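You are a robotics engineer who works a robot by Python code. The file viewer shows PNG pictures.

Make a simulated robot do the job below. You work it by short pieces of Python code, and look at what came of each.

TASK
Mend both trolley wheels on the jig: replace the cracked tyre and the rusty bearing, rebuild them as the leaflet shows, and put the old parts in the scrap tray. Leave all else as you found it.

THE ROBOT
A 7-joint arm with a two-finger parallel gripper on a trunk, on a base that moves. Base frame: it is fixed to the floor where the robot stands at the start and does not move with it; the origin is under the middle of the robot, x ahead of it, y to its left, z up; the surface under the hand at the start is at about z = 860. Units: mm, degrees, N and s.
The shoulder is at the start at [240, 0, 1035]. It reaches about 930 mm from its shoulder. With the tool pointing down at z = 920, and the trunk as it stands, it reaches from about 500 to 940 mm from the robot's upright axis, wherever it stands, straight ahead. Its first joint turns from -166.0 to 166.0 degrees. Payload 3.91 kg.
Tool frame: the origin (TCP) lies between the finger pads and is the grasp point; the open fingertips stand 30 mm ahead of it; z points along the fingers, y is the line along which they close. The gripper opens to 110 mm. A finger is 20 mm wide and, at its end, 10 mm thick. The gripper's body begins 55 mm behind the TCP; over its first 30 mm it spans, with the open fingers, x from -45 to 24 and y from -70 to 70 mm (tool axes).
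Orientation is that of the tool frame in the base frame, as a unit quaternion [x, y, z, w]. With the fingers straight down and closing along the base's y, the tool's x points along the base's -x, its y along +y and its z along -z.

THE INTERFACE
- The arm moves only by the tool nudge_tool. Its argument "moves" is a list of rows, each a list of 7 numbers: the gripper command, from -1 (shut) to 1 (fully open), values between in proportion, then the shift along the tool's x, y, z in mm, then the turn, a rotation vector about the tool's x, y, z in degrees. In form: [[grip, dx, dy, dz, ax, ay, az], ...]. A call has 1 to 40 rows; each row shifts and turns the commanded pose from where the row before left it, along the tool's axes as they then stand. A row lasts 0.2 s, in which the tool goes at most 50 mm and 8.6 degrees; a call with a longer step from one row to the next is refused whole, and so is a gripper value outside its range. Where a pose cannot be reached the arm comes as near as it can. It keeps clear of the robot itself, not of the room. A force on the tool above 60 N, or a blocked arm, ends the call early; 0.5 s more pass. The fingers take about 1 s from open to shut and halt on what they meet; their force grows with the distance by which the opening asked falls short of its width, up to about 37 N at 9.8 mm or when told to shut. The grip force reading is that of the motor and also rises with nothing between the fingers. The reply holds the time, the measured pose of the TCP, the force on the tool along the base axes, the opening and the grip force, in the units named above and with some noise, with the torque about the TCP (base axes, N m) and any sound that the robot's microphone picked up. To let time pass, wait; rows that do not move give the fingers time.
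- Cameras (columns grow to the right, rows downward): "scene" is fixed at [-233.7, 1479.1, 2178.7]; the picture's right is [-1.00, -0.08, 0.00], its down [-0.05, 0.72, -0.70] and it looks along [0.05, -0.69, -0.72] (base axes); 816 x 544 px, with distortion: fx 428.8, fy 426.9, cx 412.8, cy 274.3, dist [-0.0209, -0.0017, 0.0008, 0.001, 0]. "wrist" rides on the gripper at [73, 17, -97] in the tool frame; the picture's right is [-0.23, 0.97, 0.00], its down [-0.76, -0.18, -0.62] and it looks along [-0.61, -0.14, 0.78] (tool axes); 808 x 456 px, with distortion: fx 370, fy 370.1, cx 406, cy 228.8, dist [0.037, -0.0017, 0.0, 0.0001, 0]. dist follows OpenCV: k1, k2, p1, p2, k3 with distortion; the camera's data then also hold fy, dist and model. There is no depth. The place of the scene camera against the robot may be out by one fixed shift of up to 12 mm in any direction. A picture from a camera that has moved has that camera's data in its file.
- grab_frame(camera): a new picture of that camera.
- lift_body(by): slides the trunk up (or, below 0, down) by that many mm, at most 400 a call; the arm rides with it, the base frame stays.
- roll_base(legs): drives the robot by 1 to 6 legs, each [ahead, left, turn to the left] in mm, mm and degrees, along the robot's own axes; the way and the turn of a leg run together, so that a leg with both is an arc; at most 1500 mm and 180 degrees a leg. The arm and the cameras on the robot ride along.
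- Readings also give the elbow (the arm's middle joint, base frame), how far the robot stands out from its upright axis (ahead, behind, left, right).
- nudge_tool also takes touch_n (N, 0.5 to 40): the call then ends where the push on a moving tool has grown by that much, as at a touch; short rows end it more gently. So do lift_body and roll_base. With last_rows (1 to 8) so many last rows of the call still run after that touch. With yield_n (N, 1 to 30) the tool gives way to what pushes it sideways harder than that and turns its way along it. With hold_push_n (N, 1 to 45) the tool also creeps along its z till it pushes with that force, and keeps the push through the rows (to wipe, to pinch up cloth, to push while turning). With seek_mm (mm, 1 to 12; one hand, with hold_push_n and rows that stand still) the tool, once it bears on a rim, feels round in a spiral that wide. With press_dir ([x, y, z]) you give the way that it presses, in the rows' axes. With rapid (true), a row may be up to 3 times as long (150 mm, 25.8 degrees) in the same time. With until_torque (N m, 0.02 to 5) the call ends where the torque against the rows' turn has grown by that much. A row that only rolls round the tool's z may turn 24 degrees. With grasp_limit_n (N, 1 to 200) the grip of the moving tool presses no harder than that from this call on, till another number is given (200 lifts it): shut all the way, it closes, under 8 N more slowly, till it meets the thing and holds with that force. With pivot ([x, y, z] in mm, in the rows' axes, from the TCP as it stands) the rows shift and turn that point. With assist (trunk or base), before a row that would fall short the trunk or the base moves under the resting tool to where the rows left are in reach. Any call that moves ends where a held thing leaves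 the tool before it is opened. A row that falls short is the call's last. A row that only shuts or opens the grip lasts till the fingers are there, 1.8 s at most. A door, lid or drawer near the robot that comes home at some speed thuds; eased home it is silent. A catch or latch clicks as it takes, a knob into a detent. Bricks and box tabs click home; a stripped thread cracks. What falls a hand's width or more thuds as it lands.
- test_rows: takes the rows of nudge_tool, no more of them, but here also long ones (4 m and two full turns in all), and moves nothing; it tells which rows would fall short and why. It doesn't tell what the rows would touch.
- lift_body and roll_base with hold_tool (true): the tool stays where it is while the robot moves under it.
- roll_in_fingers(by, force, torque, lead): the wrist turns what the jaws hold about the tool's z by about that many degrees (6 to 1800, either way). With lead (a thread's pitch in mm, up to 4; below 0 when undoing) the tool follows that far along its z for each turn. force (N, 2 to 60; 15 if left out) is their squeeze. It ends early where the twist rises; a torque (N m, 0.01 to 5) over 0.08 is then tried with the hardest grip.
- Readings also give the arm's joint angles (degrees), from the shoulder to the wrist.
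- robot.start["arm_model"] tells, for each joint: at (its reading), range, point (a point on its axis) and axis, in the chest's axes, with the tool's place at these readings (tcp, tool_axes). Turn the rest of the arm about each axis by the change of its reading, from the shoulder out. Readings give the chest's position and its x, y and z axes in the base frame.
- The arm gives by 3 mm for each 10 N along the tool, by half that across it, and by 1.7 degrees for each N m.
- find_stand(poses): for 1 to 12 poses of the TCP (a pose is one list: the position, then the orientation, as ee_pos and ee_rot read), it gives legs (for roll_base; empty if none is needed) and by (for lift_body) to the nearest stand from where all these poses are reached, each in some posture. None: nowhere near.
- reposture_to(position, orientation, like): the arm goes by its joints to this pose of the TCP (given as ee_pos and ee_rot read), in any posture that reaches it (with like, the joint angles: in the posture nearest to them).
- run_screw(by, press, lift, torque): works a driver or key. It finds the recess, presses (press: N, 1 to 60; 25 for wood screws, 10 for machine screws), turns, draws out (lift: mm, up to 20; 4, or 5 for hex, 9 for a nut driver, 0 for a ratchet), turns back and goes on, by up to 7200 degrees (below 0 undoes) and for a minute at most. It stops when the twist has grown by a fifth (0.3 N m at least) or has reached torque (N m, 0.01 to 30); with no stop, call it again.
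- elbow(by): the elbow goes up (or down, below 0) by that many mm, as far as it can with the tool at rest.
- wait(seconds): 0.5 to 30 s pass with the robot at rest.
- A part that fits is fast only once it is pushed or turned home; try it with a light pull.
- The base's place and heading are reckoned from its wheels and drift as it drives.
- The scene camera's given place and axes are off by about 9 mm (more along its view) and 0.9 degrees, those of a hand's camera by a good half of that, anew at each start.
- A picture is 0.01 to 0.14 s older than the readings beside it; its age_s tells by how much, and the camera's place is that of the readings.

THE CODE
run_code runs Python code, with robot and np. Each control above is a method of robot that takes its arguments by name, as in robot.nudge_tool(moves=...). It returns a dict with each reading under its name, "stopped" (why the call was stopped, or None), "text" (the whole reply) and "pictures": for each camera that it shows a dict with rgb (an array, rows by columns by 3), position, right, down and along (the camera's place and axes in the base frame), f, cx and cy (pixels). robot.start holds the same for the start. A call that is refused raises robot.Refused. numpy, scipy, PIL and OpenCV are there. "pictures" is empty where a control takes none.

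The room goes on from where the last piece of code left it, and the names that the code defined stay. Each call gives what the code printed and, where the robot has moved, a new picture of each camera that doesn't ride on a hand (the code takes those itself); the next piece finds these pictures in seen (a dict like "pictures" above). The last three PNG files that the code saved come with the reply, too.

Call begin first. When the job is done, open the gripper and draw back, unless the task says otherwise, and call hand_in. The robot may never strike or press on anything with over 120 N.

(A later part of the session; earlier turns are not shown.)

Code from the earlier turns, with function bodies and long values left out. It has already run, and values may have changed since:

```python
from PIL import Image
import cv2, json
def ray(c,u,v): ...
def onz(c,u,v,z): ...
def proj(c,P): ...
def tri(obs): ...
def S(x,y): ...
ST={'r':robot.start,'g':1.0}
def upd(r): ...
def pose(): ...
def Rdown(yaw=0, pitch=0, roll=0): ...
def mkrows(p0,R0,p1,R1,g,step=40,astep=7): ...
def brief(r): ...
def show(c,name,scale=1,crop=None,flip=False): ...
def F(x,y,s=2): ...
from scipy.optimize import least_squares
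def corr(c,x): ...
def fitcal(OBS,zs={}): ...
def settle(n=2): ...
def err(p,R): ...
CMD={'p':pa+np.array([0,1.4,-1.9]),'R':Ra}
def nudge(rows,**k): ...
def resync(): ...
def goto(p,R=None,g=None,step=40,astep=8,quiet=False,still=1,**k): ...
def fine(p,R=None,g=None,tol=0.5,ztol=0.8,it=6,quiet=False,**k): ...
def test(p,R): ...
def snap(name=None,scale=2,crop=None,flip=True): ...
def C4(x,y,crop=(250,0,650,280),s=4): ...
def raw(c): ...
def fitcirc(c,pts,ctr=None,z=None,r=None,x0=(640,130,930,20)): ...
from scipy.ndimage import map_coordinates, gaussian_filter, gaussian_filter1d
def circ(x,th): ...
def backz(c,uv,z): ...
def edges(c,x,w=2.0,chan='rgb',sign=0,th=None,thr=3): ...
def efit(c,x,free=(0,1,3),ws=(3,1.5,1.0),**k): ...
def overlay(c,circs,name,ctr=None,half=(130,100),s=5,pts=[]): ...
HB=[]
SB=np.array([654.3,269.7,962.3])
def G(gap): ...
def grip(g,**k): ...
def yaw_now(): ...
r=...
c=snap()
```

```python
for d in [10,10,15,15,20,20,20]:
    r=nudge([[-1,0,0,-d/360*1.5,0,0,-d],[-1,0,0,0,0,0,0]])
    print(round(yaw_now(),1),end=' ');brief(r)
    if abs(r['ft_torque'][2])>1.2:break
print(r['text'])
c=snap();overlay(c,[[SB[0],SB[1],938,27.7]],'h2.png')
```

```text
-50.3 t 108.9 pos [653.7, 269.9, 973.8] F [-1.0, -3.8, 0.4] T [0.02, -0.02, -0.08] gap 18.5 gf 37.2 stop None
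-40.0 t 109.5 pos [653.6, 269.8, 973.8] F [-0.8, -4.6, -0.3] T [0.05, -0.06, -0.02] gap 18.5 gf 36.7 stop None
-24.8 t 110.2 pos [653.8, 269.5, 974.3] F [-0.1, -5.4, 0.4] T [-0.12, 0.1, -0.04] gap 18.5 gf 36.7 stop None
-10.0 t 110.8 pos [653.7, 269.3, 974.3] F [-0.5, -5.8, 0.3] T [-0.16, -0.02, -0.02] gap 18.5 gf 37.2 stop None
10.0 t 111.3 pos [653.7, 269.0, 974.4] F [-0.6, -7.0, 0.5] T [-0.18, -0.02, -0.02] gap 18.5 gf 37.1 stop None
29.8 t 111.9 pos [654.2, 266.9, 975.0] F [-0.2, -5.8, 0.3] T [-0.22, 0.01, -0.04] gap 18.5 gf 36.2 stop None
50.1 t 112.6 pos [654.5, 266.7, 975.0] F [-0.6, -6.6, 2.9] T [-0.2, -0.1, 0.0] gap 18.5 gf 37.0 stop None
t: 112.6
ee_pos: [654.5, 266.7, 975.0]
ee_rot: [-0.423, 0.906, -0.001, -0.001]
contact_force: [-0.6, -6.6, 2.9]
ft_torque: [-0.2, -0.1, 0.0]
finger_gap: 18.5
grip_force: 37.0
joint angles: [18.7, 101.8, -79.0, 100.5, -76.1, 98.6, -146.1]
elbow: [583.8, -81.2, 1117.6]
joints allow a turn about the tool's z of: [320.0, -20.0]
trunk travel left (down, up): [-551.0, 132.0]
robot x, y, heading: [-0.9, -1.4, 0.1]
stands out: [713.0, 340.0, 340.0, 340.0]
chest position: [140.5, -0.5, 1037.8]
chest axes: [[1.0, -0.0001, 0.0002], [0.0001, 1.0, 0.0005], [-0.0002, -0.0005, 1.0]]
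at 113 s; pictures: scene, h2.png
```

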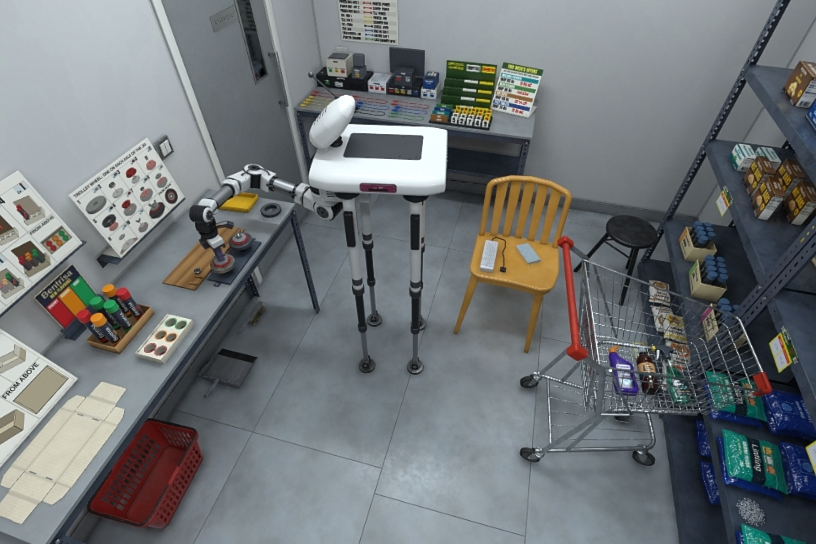

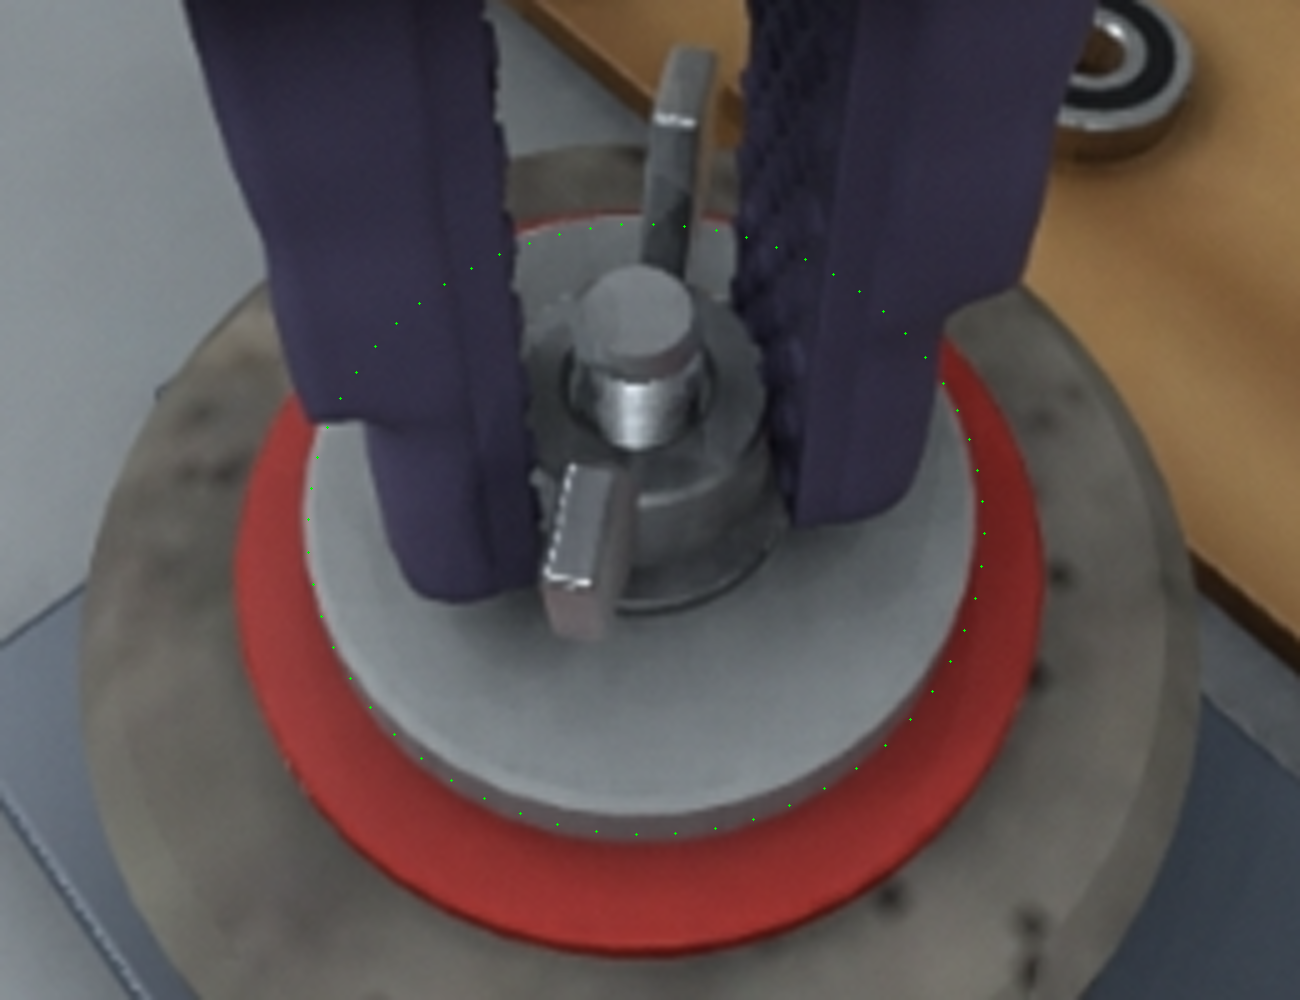

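```python
def spin(deg,dz=0,g=None,per=22.5,**k):
    # deg>0: anticlockwise from above; dz>0: up
    if g is None:g=ST['g']
    n=int(np.ceil(abs(deg)/per))
    return nudge([[g,0,0,0,0,0,-deg/n]]*n if dz==0 else [[g,0,0,-dz/n,0,0,-deg/n]]*n,**k)
def spin_z(deg,dz,g=None,**k):
    # roll rows with short shift rows between them
    if g is None:g=ST['g']
    n=int(np.ceil(abs(deg)/22.5))
    try: return nudge([[g,0,0,-dz/n,0,0,-deg/n]]*n+[[g,0,0,0,0,0,0]]*2,**k)
    except robot.Refused as e:
        print('refused',e);raise
def mf(r): return np.array(r.get('mean force',r['contact_force']))
def stroke_undo(S,z,y0=-130,lead=1.5,pull=1.5):
    grip(G(56))
    cur=CMD['R'];x=cur.apply([-1,0,0])
    spin(-180)
    goto([S[0],S[1],z],Rdown(y0),quiet=True)
    r=grip(-1);f0=mf(r);g0=r['finger_gap']
    r=spin_z(180,lead/2);f1=mf(r);p1=r['ee_pos'];t1=r['ft_torque'][2]
    r=nudge([[-1,0,0,-pull,0,0,0]]+[[-1,0,0,0,0,0,0]]*3);f2=mf(r)
    print('z',z,'gap',g0,r['finger_gap'],'F0',f0,'F1',f1,'Tz',t1,'p',p1,'pull',f2,r['ee_pos'][2],r['stopped'])
    return f2
zB=974.6
SBk=np.array([654.3,268.8])
for i in range(4):
    f=stroke_undo(SBk,zB);zB+=0.75
c=snap();overlay(c,[[SB[0],SB[1],938,27.7]],'h2.png')
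```

```text
z 974.6 gap 18.4 18.4 F0 [ 2.12 -1.31 -0.28] F1 [3.86 0.3  0.52] Tz -0.03 p [655.6, 269.2, 974.7] pull [ 2.56 -0.16 -1.97] 974.8 None
z 975.35 gap 18.4 18.4 F0 [ 1.14 -0.52 -0.02] F1 [5.53 1.75 0.56] Tz -0.03 p [655.9, 270.4, 976.9] pull [ 5.69  2.6  -1.9 ] 976.9 None
z 976.1 gap 18.5 18.5 F0 [ 1.68 -1.15 -0.15] F1 [ 6.05  0.19 -1.71] Tz 0.0 p [655.8, 270.4, 976.8] pull [ 2.94 -0.68 -4.45] 976.8 None
z 976.85 gap 18.5 18.5 F0 [ 2.5  -1.74 -0.18] F1 [5.07 1.84 0.26] Tz -0.03 p [654.6, 269.2, 979.2] pull [ 2.67  0.68 -2.54] 979.2 None
at 148 s; pictures: scene, h2.png
```

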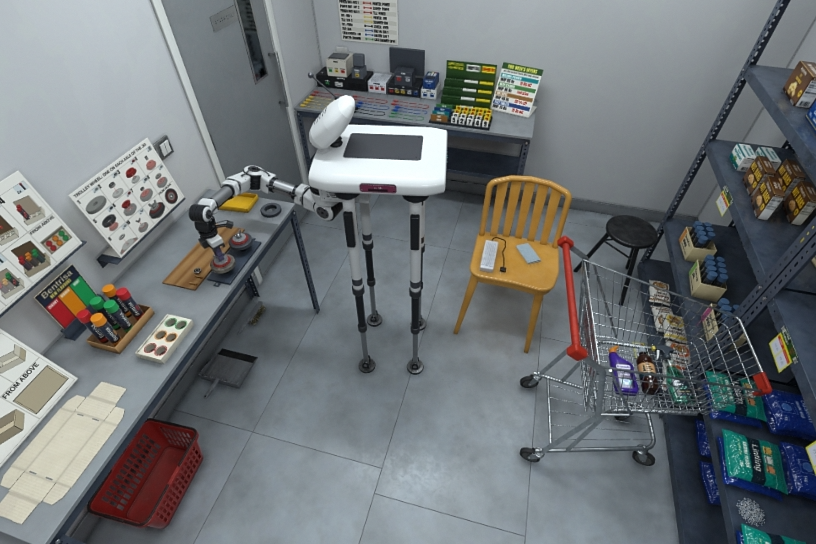

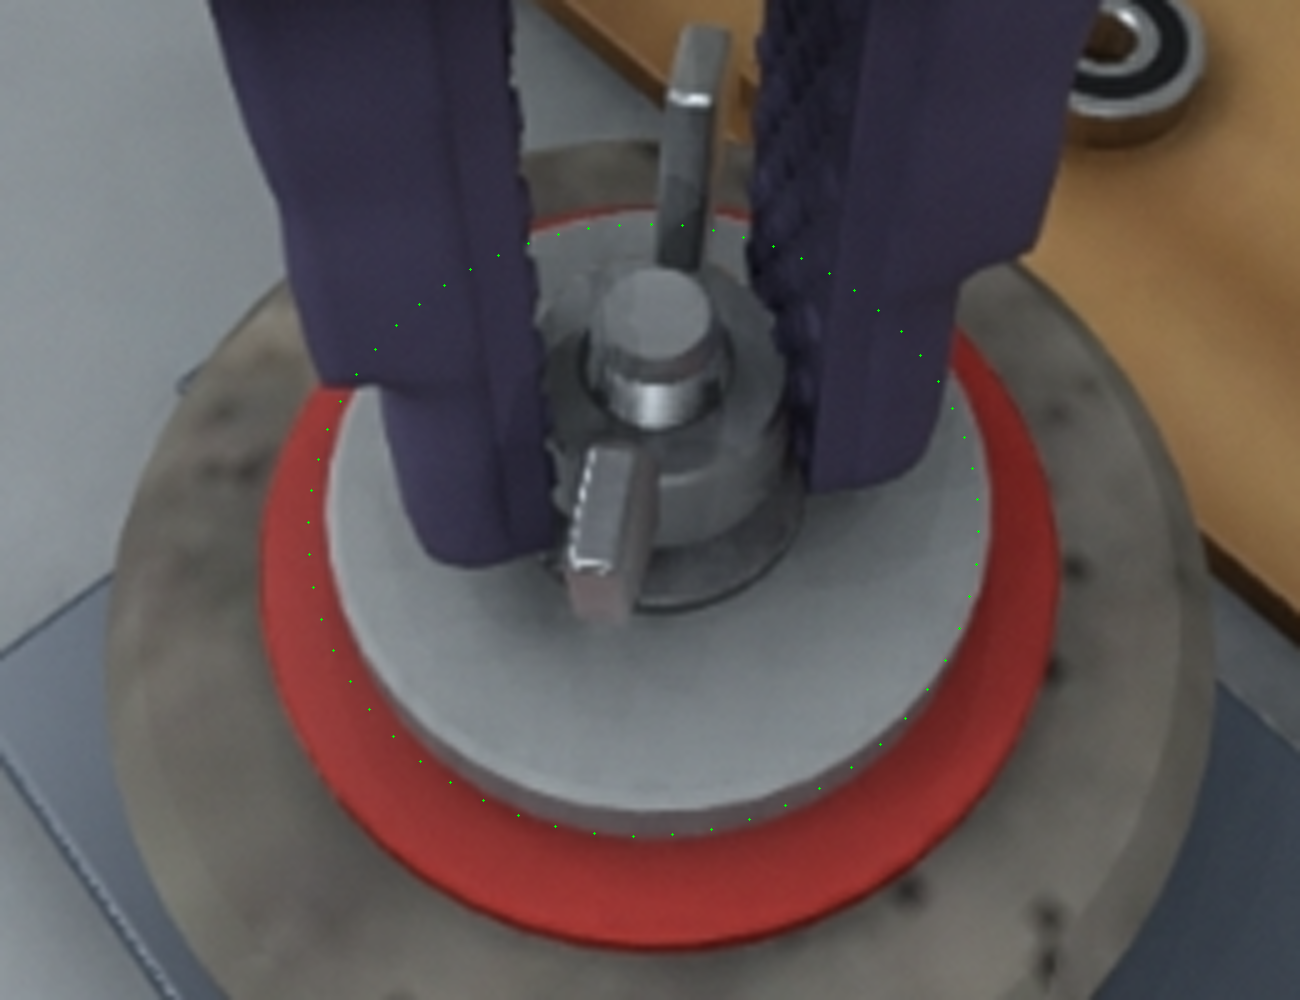

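```python
def stroke_undo(S,z,y0=-130,lead=1.5,pull=2.5):
    grip(G(56))
    spin(-180)
    goto([S[0],S[1],z],Rdown(y0),quiet=True)
    r=grip(-1);f0=mf(r);g0=r['finger_gap']
    r=spin_z(180,lead/2);f1=mf(r);p1=r['ee_pos'];t1=r['ft_torque'][2]
    r=nudge([[-1,0,0,-pull,0,0,0]]+[[-1,0,0,0,0,0,0]]*3);f2=mf(r)
    print('z',z,'gap',g0,r['finger_gap'],'F0',f0,'F1',f1,'Tz',t1,'p',p1,'pull',f2[2],r['ee_pos'][2],r['stopped'])
    free=f2[2]>-1.5
    if not free: nudge([[-1,0,0,pull,0,0,0]])
    return free or r['stopped'] or abs(g0-18.5)>1.7
zB=976.5;SBk=np.array([654.0,268.8]);nB=4
for i in range(14):
    f=stroke_undo(SBk,zB);zB+=0.75;nB+=1
    if f:break
c=snap();overlay(c,[[SB[0],SB[1],938,27.7]],'h2.png');print(nB)
```

```text
z 976.5 gap 18.2 18.2 F0 [ 1.96 -1.57  0.06] F1 [5.18 0.22 0.2 ] Tz -0.05 p [655.1, 268.3, 976.5] pull -4.18 976.5 None
z 977.25 gap 18.3 18.3 F0 [2.82 0.34 0.45] F1 [2.18 1.99 0.29] Tz -0.04 p [655.9, 269.0, 977.8] pull -4.24 977.8 None
z 978.0 gap 18.5 18.5 F0 [ 2.39 -1.09  0.52] F1 [5.81 2.12 0.77] Tz -0.05 p [655.2, 269.7, 978.4] pull -6.7 978.4 None
z 978.75 gap 18.5 18.5 F0 [ 1.94 -1.87  0.3 ] F1 [3.94 0.73 0.37] Tz -0.01 p [655.2, 269.2, 979.2] pull -1.16 981.2 None
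8
at 185 s; pictures: scene, h2.png
```

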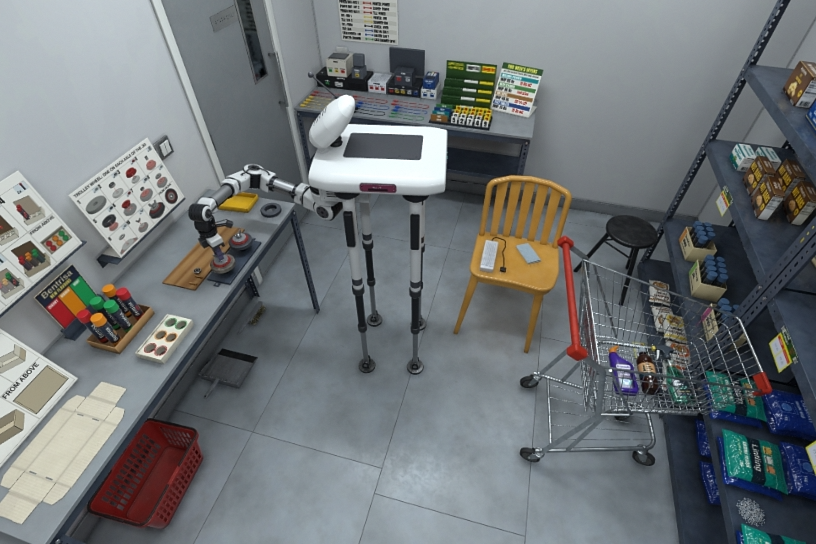

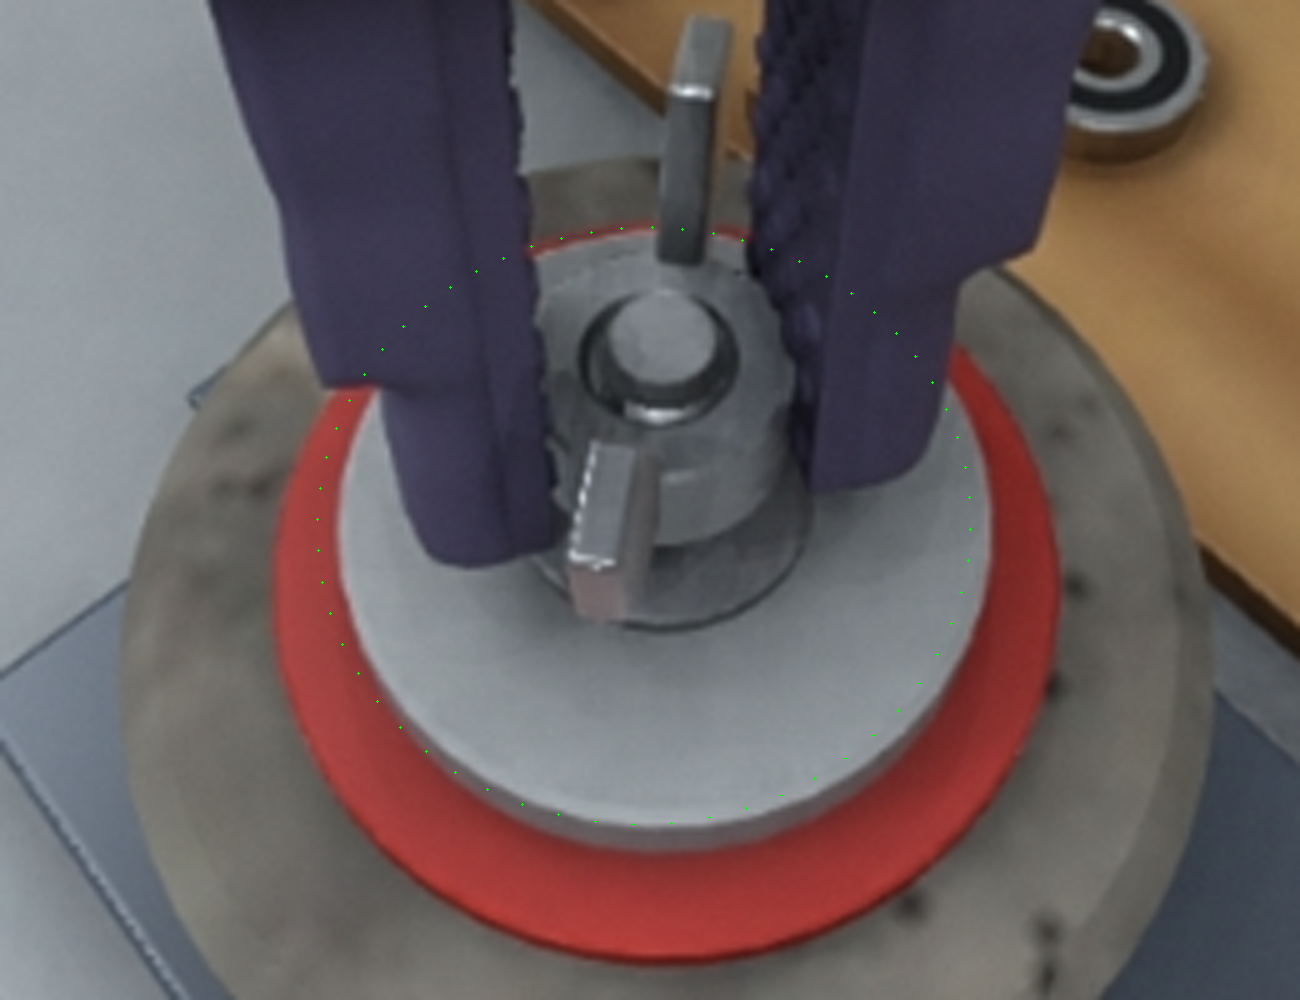

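```python
for i in range(9):
    r=nudge([[-1,0,0,-2.5,0,0,0]]+[[-1,0,0,0,0,0,0]]*3);print(mf(r),r['ee_pos'],r['finger_gap'])
    if mf(r)[2]<-6:break
c=snap();overlay(c,[[SB[0],SB[1],938,27.7]],'h2.png')
```

```text
[ 3.23  0.83 -1.56] [654.6, 270.1, 985.0] 18.5
[ 2.92  0.37 -1.32] [655.6, 269.8, 988.2] 18.5
[ 3.21  0.06 -1.35] [655.3, 269.7, 988.9] 18.5
[ 3.11  0.24 -0.22] [653.6, 270.4, 992.6] 18.5
[ 0.21  0.39 -0.34] [653.7, 267.6, 994.5] 18.5
[ 0.18 -0.35 -0.29] [653.6, 268.8, 998.3] 18.5
[ 0.06 -0.06 -0.2 ] [654.1, 268.0, 999.3] 18.5
[-0.3  -0.05 -0.18] [654.1, 266.9, 1002.1] 18.5
[ 0.07 -0.15 -0.41] [653.3, 268.1, 1003.6] 18.5
at 193 s; pictures: scene, h2.png
```

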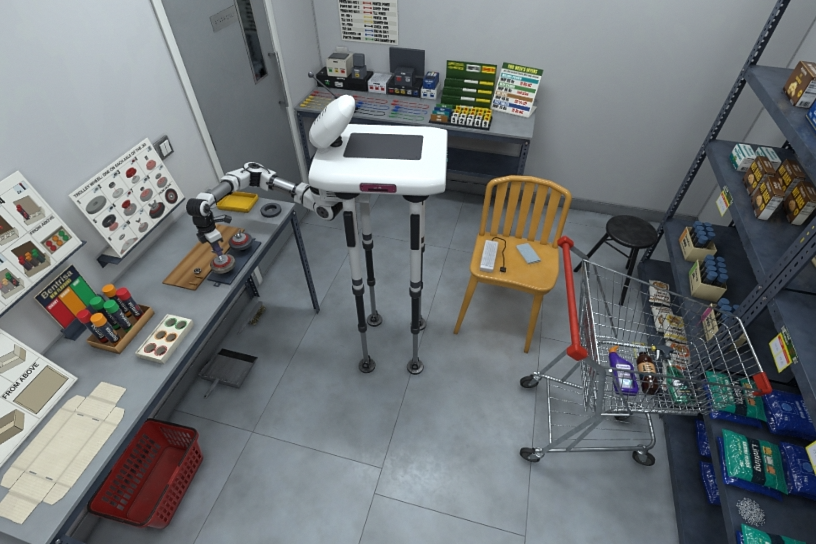

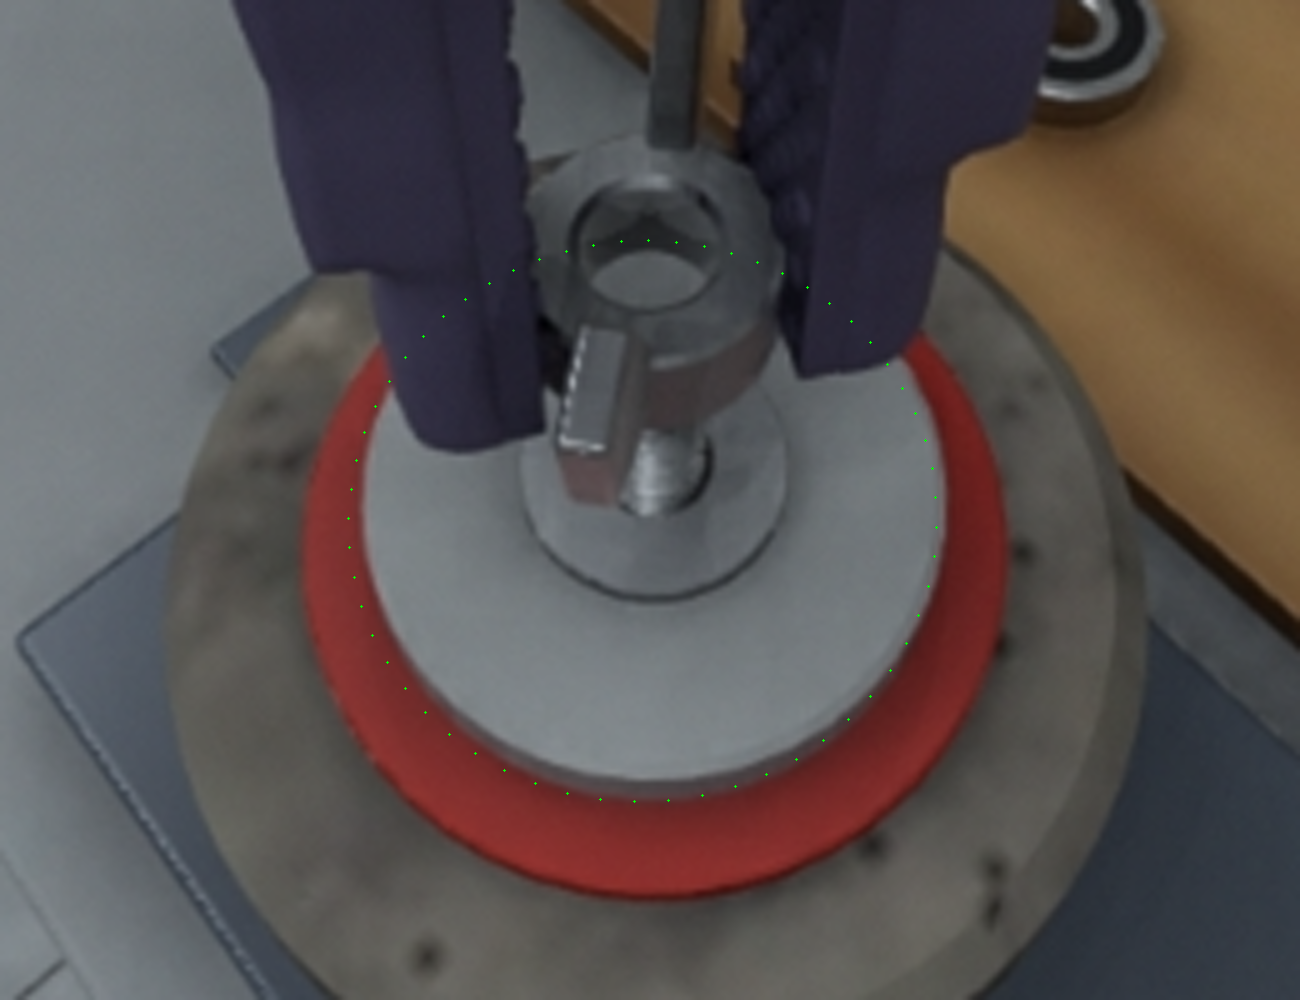

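```python
BO=np.array([672.75,-8.05]);BU=np.array([0.183,0.983]);BV=np.array([0.983,-0.183]);ZB=868.4
def B(u,v): return BO+u*BU+v*BV
def touch_down(zmin,n=2.5,step=1.5):
    p=CMD['p'];r=goto([p[0],p[1],zmin],step=step,touch_n=n,still=0,quiet=True)
    st=r['stopped'];r=settle(3);print('touch' if st else 'NO TOUCH',r['ee_pos'],mf(r),r['finger_gap']);return r
def up(z,step=25,**k):
    p=CMD['p'];return goto([p[0],p[1],z],step=step,**k)
nutB=B(235,45)
up(1020)
goto([*nutB,1020],Rdown(-11))
goto([*nutB,910],step=25)
touch_down(894)
snap('h1.png')
r=grip(G(45))
up(960,step=15)
c=snap('h2.png')
```

```text
t 193.8 pos [653.4, 268.1, 1021.0] F [-0.7, -0.6, 0.1] T [0.0, 0.03, 0.03] gap 18.5 gf 36.8 stop None
t 195.7 pos [759.0, 212.6, 1019.3] F [0.2, 0.2, -0.3] T [-0.01, 0.01, 0.02] gap 18.5 gf 37.3 stop None
t 197.2 pos [760.0, 215.6, 908.9] F [-0.2, 0.3, -0.5] T [0.02, 0.0, 0.02] gap 18.5 gf 36.8 stop None
touch [759.3, 215.2, 899.7] [-0.1   0.11  0.42] 18.5
t 203.5 pos [758.9, 215.5, 958.1] F [-0.4, 0.1, 0.0] T [0.0, 0.03, 0.0] gap 45.6 gf 0.1 stop None
at 204 s; pictures: scene, h1.png, h2.png
```

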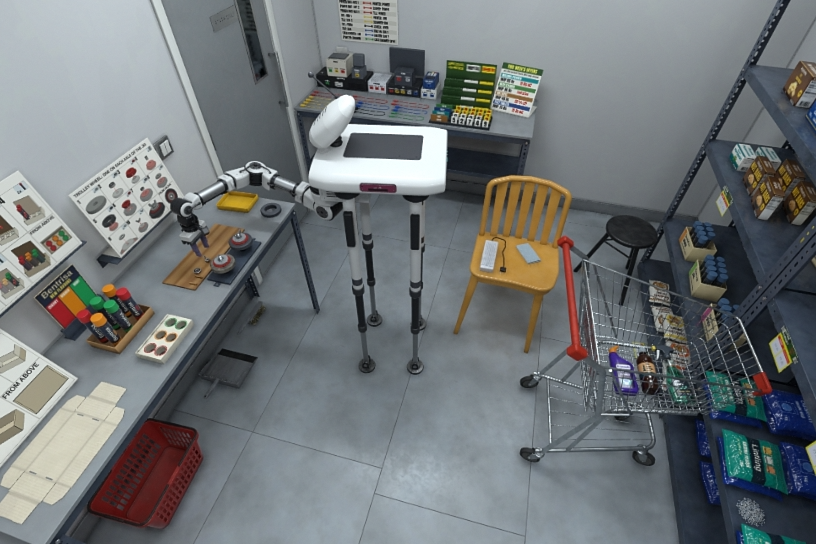

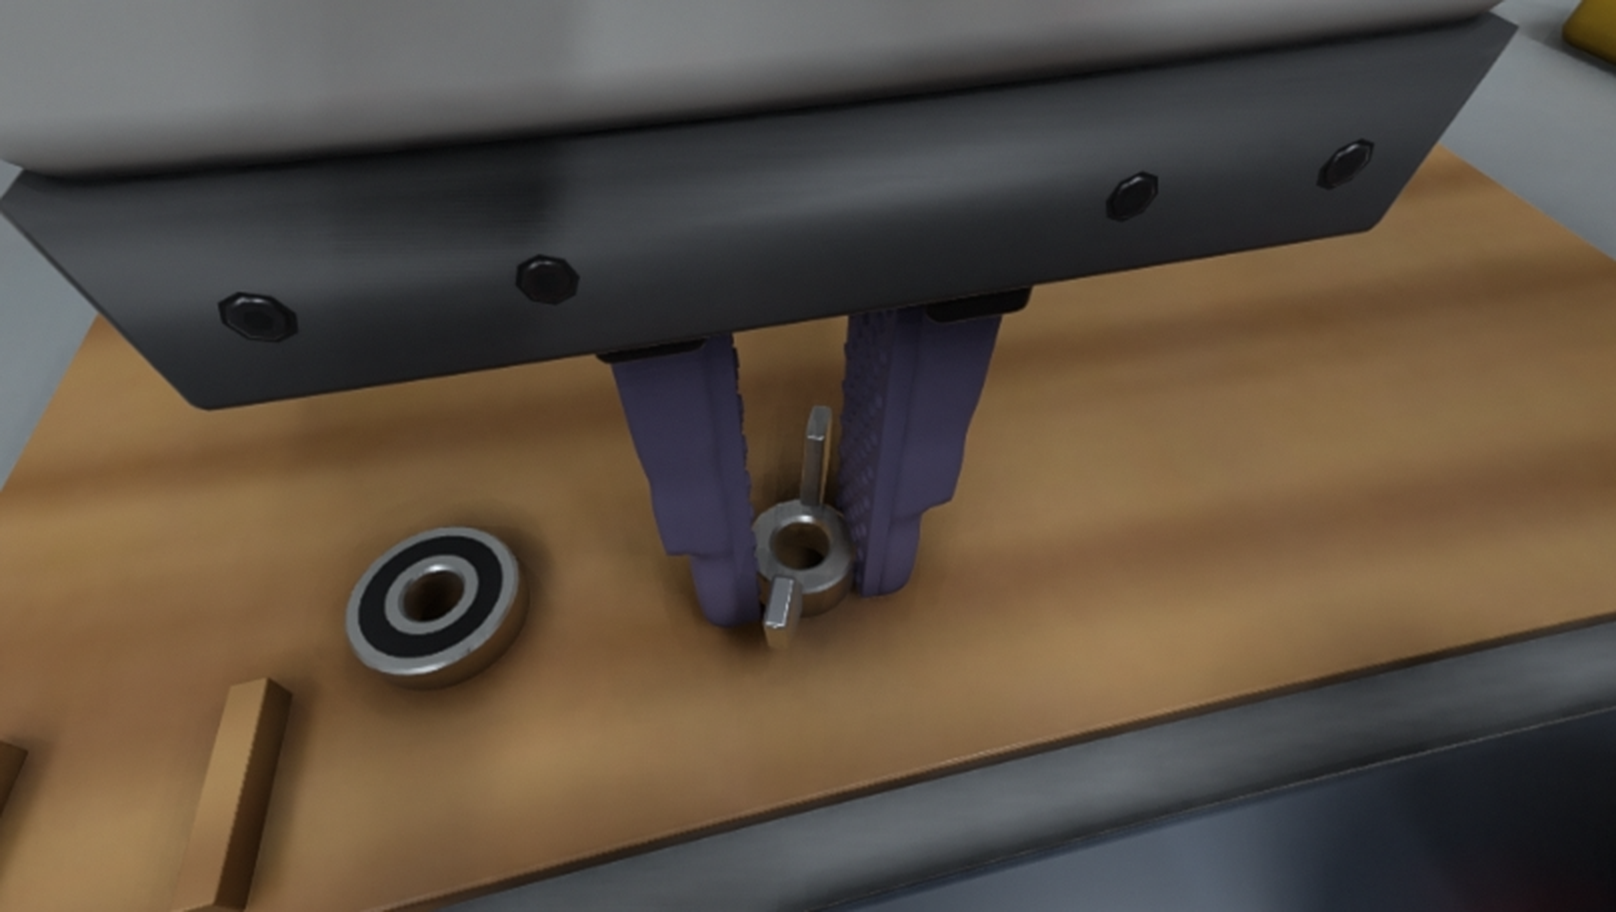

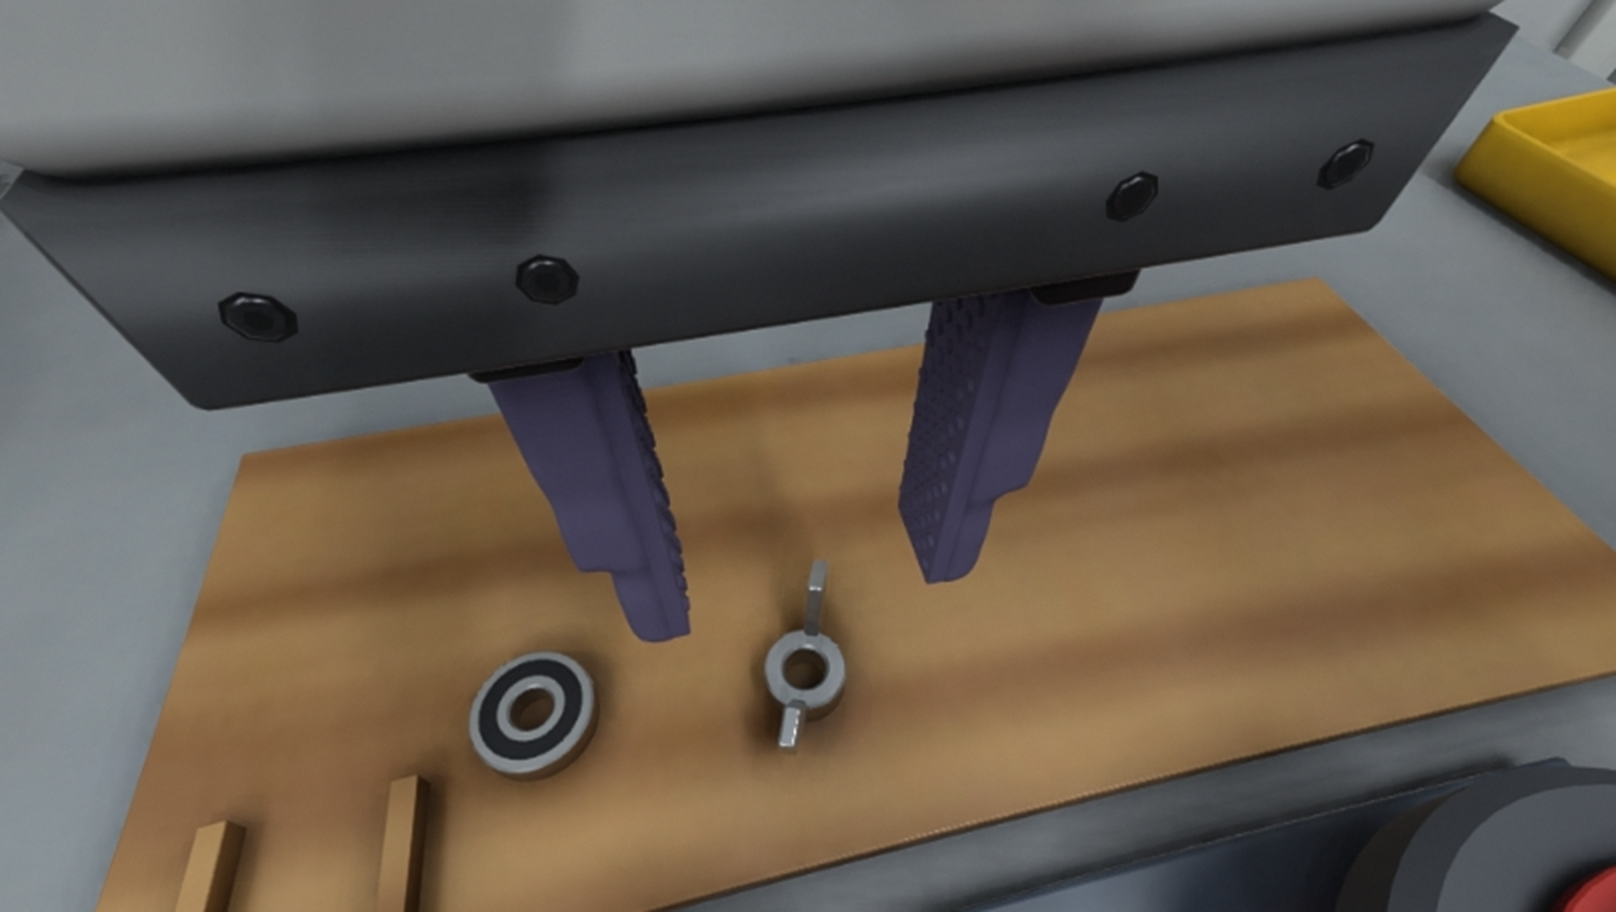

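```python
up(1015)
goto([SB[0],SB[1],1015],Rdown(-11),g=G(72))
fine([SB[0],SB[1]-0.5,975],step=15,it=2)
c=snap();a=efit(c,[SB[0],SB[1],929.5,34.8],chan='red',sign=-1,free=(0,1));print(a[:3])
fine([a[0][0],a[0][1],962.7],step=5,tol=0.7,ztol=0.5)
c=snap();a=efit(c,[SB[0],SB[1],929.5,34.8],chan='red',sign=-1,free=(0,1));print(a[:3])
overlay(c,[a[0]],'h1.png',half=(160,110))
r=grip(-1,grasp_limit_n=25);brief(r)
c=snap();overlay(c,[a[0]],'h2.png',half=(160,110))
```

```text
t 204.8 pos [760.4, 216.3, 1013.9] F [0.3, 0.6, 0.7] T [0.03, 0.0, 0.02] gap 45.6 gf 0.1 stop None
t 206.0 pos [651.4, 271.2, 1014.1] F [1.2, 0.3, 0.1] T [-0.01, 0.02, -0.03] gap 72.7 gf 0.0 stop None
fine err [-1.4  0.   0.5] [-0.12 -0.1  -0.1 ] t 208.0 pos [655.7, 269.2, 974.5] F [-0.3, -0.6, 0.2] T [0.0, -0.01, 0.02] gap 72.7 gf 0.1 stop None
(array([654.65, 268.74, 929.5 ,  34.8 ]), 90, 0.14936226778413086)
fine err [ 0.35  0.04 -1.  ] [-0.12 -0.1  -0.1 ] t 212.1 pos [654.3, 268.7, 963.7] F [-0.2, -0.3, -0.2] T [0.01, 0.03, 0.01] gap 72.7 gf 0.0 stop None
(array([653.63, 268.4 , 929.5 ,  34.8 ]), 81, 0.15386103910816473)
t 214.0 pos [654.2, 268.8, 963.6] F [0.0, -0.1, 0.8] T [-0.01, -0.02, 0.0] gap 55.2 gf 21.3 stop None
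at 214 s; pictures: scene, h1.png, h2.png
```

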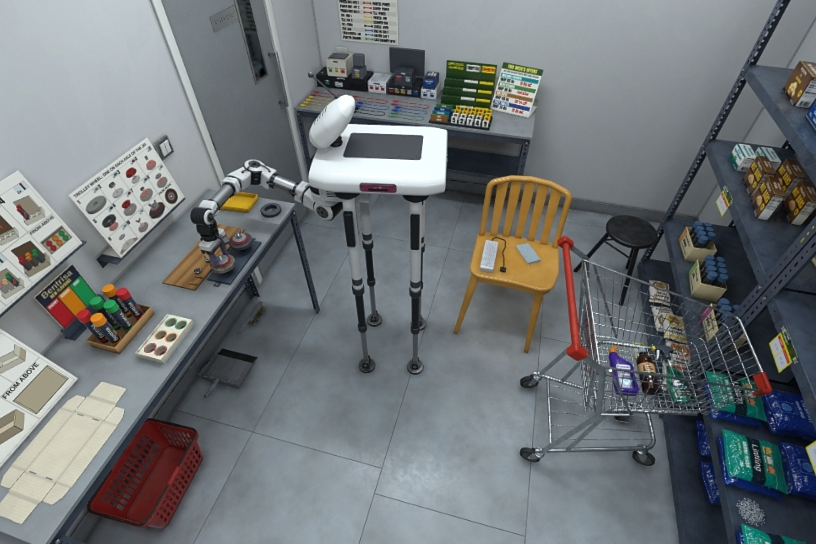

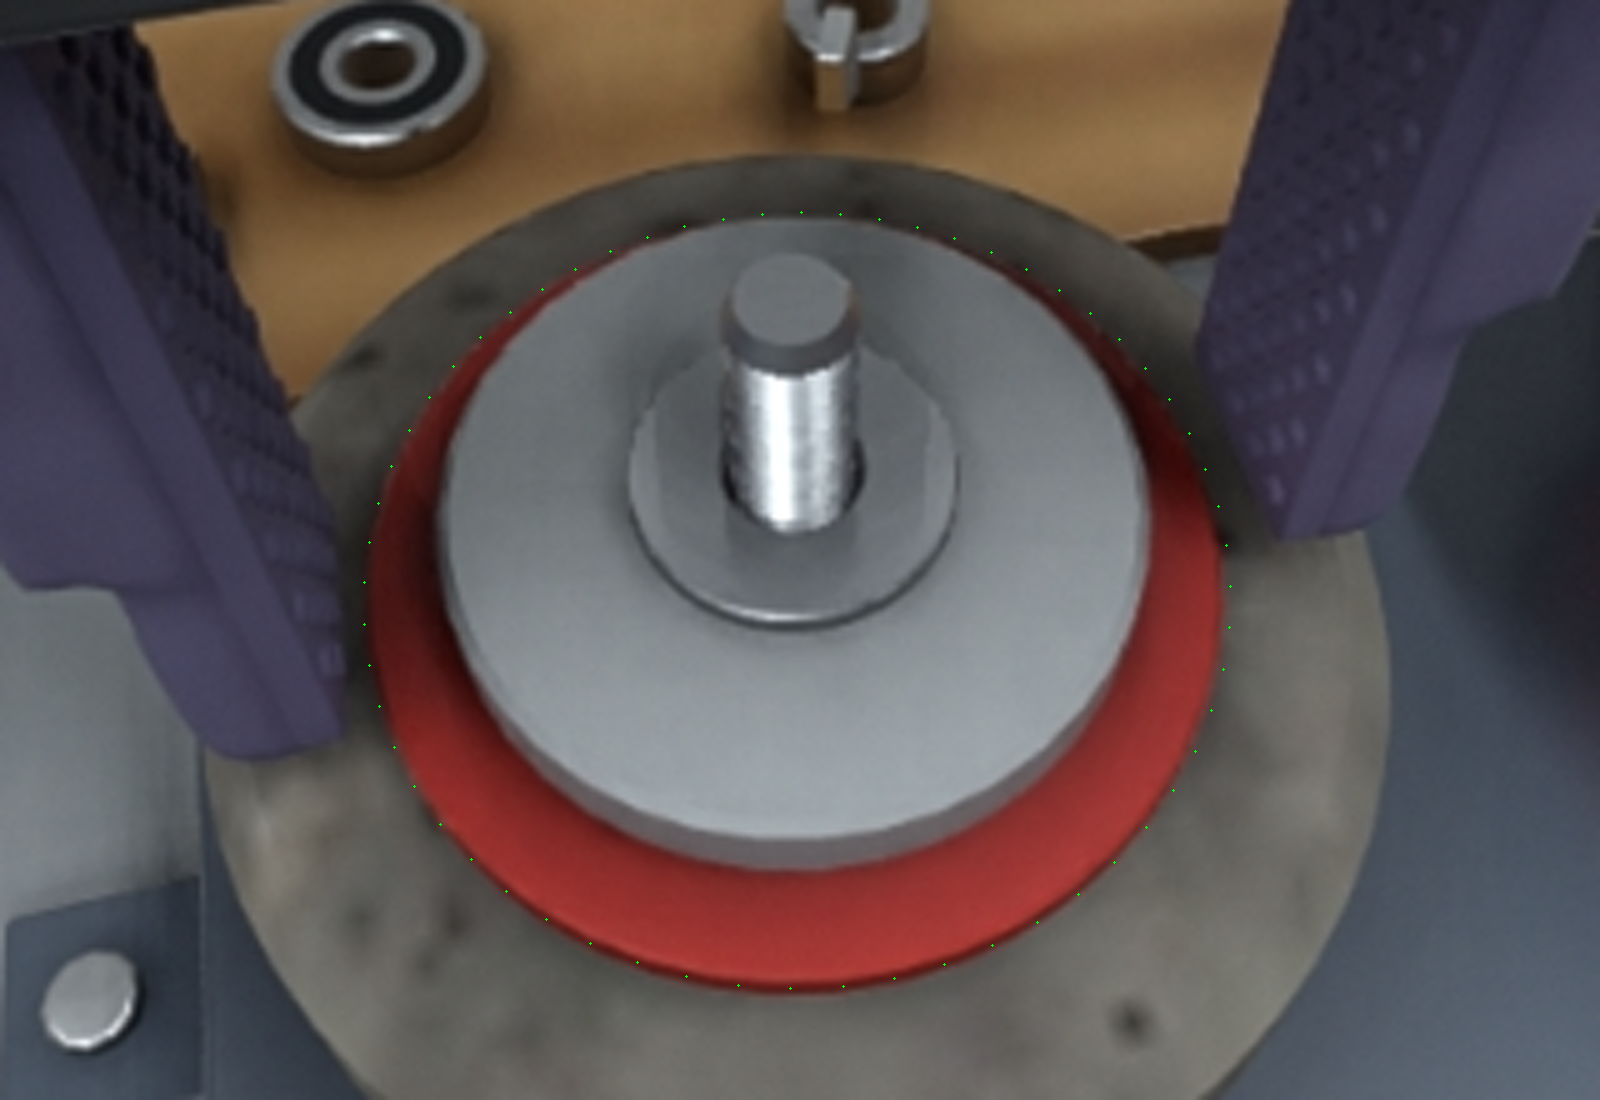

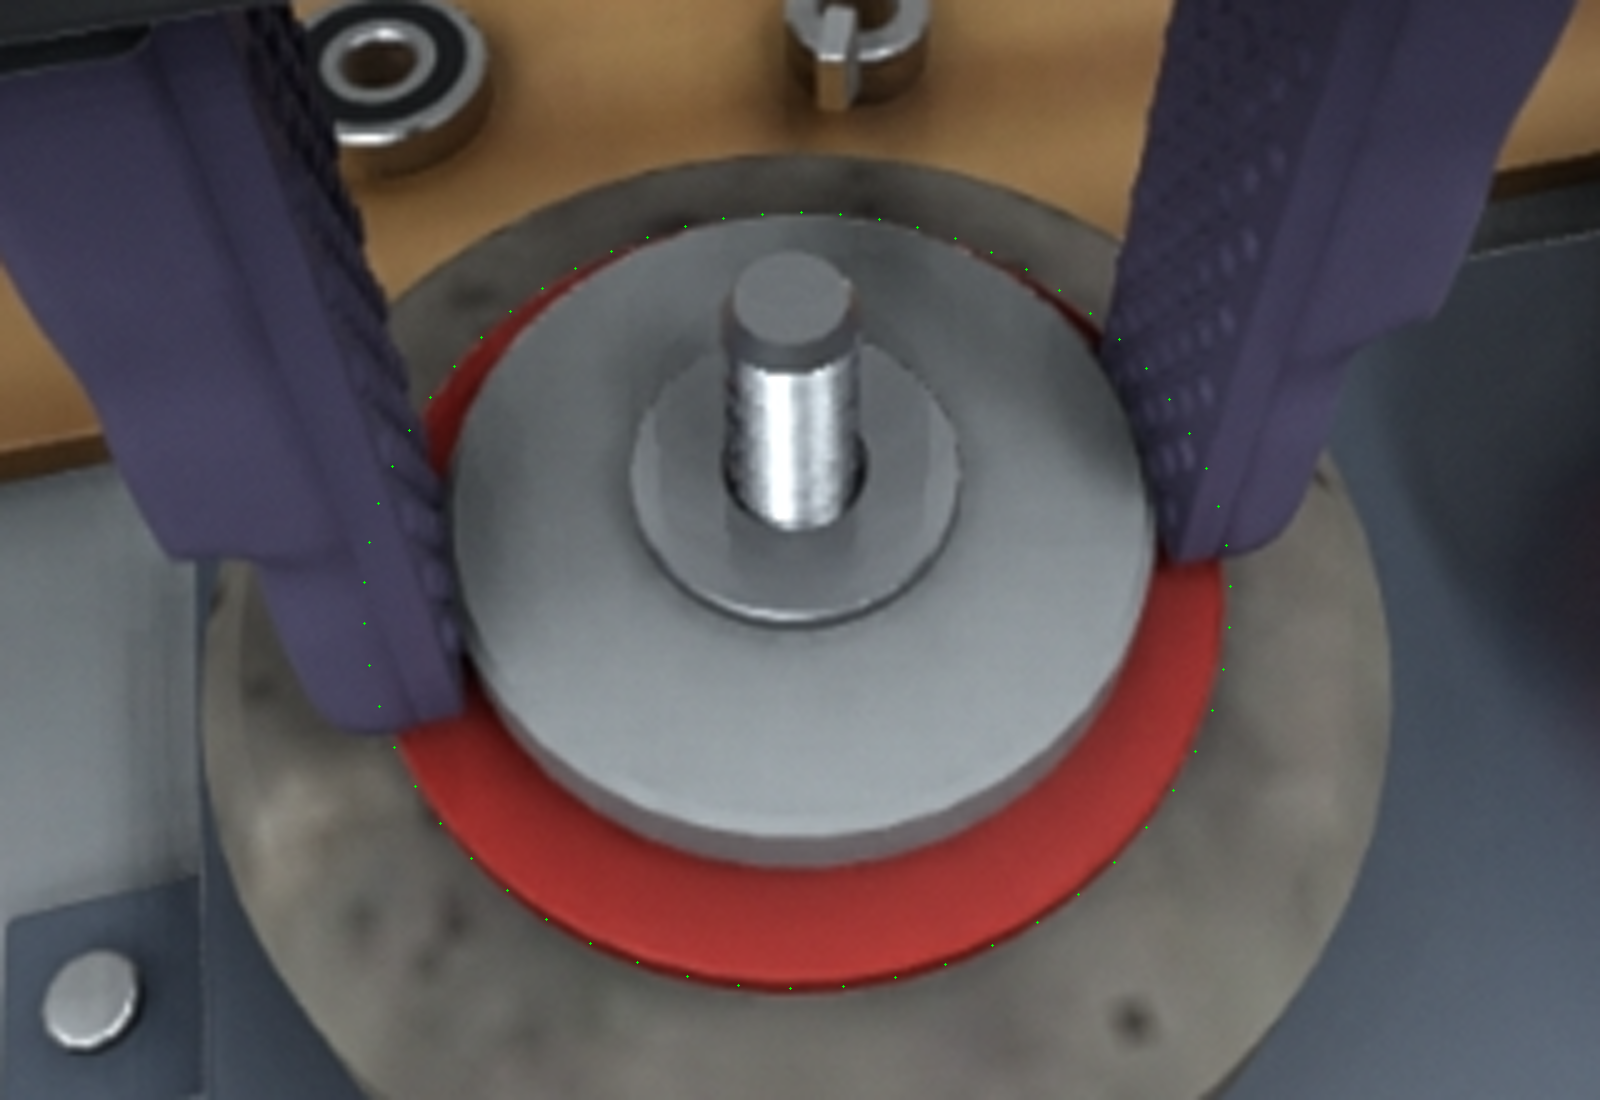

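```python
def lift_watch(dz,step=3,lim=6):
    n=int(np.ceil(dz/step))
    for i in range(n):
        r=nudge([[ST['g'],0,0,-dz/n/2,0,0,0]]*2+[[ST['g'],0,0,0,0,0,0]]*2);print(mf(r),r['ee_pos'],r['finger_gap'],r['stopped'] or '')
        if mf(r)[2]<-lim or r['stopped']:return False
    return True
ok=lift_watch(12,4)
c=snap();overlay(c,[a[0]],'h1.png',half=(160,110))
if ok: ok=lift_watch(28,4)
c=snap();overlay(c,[a[0]],'h2.png',half=(160,130))
```

```text
[-0.29  0.38 -0.17] [654.3, 268.8, 966.3] 55.2 
[-0.27 -0.68 -0.26] [654.4, 268.3, 970.7] 55.2 
[ 0.1   2.62 -1.06] [654.6, 268.7, 974.8] 55.2 
[-0.05  0.75 -0.67] [653.7, 267.7, 978.4] 55.2 
[-1.41  2.12 -0.35] [653.9, 268.9, 982.6] 55.2 
[-0.59  2.77 -1.18] [654.7, 268.6, 986.0] 55.2 
[-0.32  0.62 -0.62] [654.1, 269.2, 990.8] 55.2 
[-0.35  0.64 -0.1 ] [653.9, 267.8, 994.3] 55.2 
[ 0.19 -0.29 -0.14] [655.1, 267.9, 998.6] 55.2 
[ 0.05 -0.12 -0.18] [654.9, 268.0, 1002.1] 55.2
at 223 s; pictures: scene, h1.png, h2.png
```

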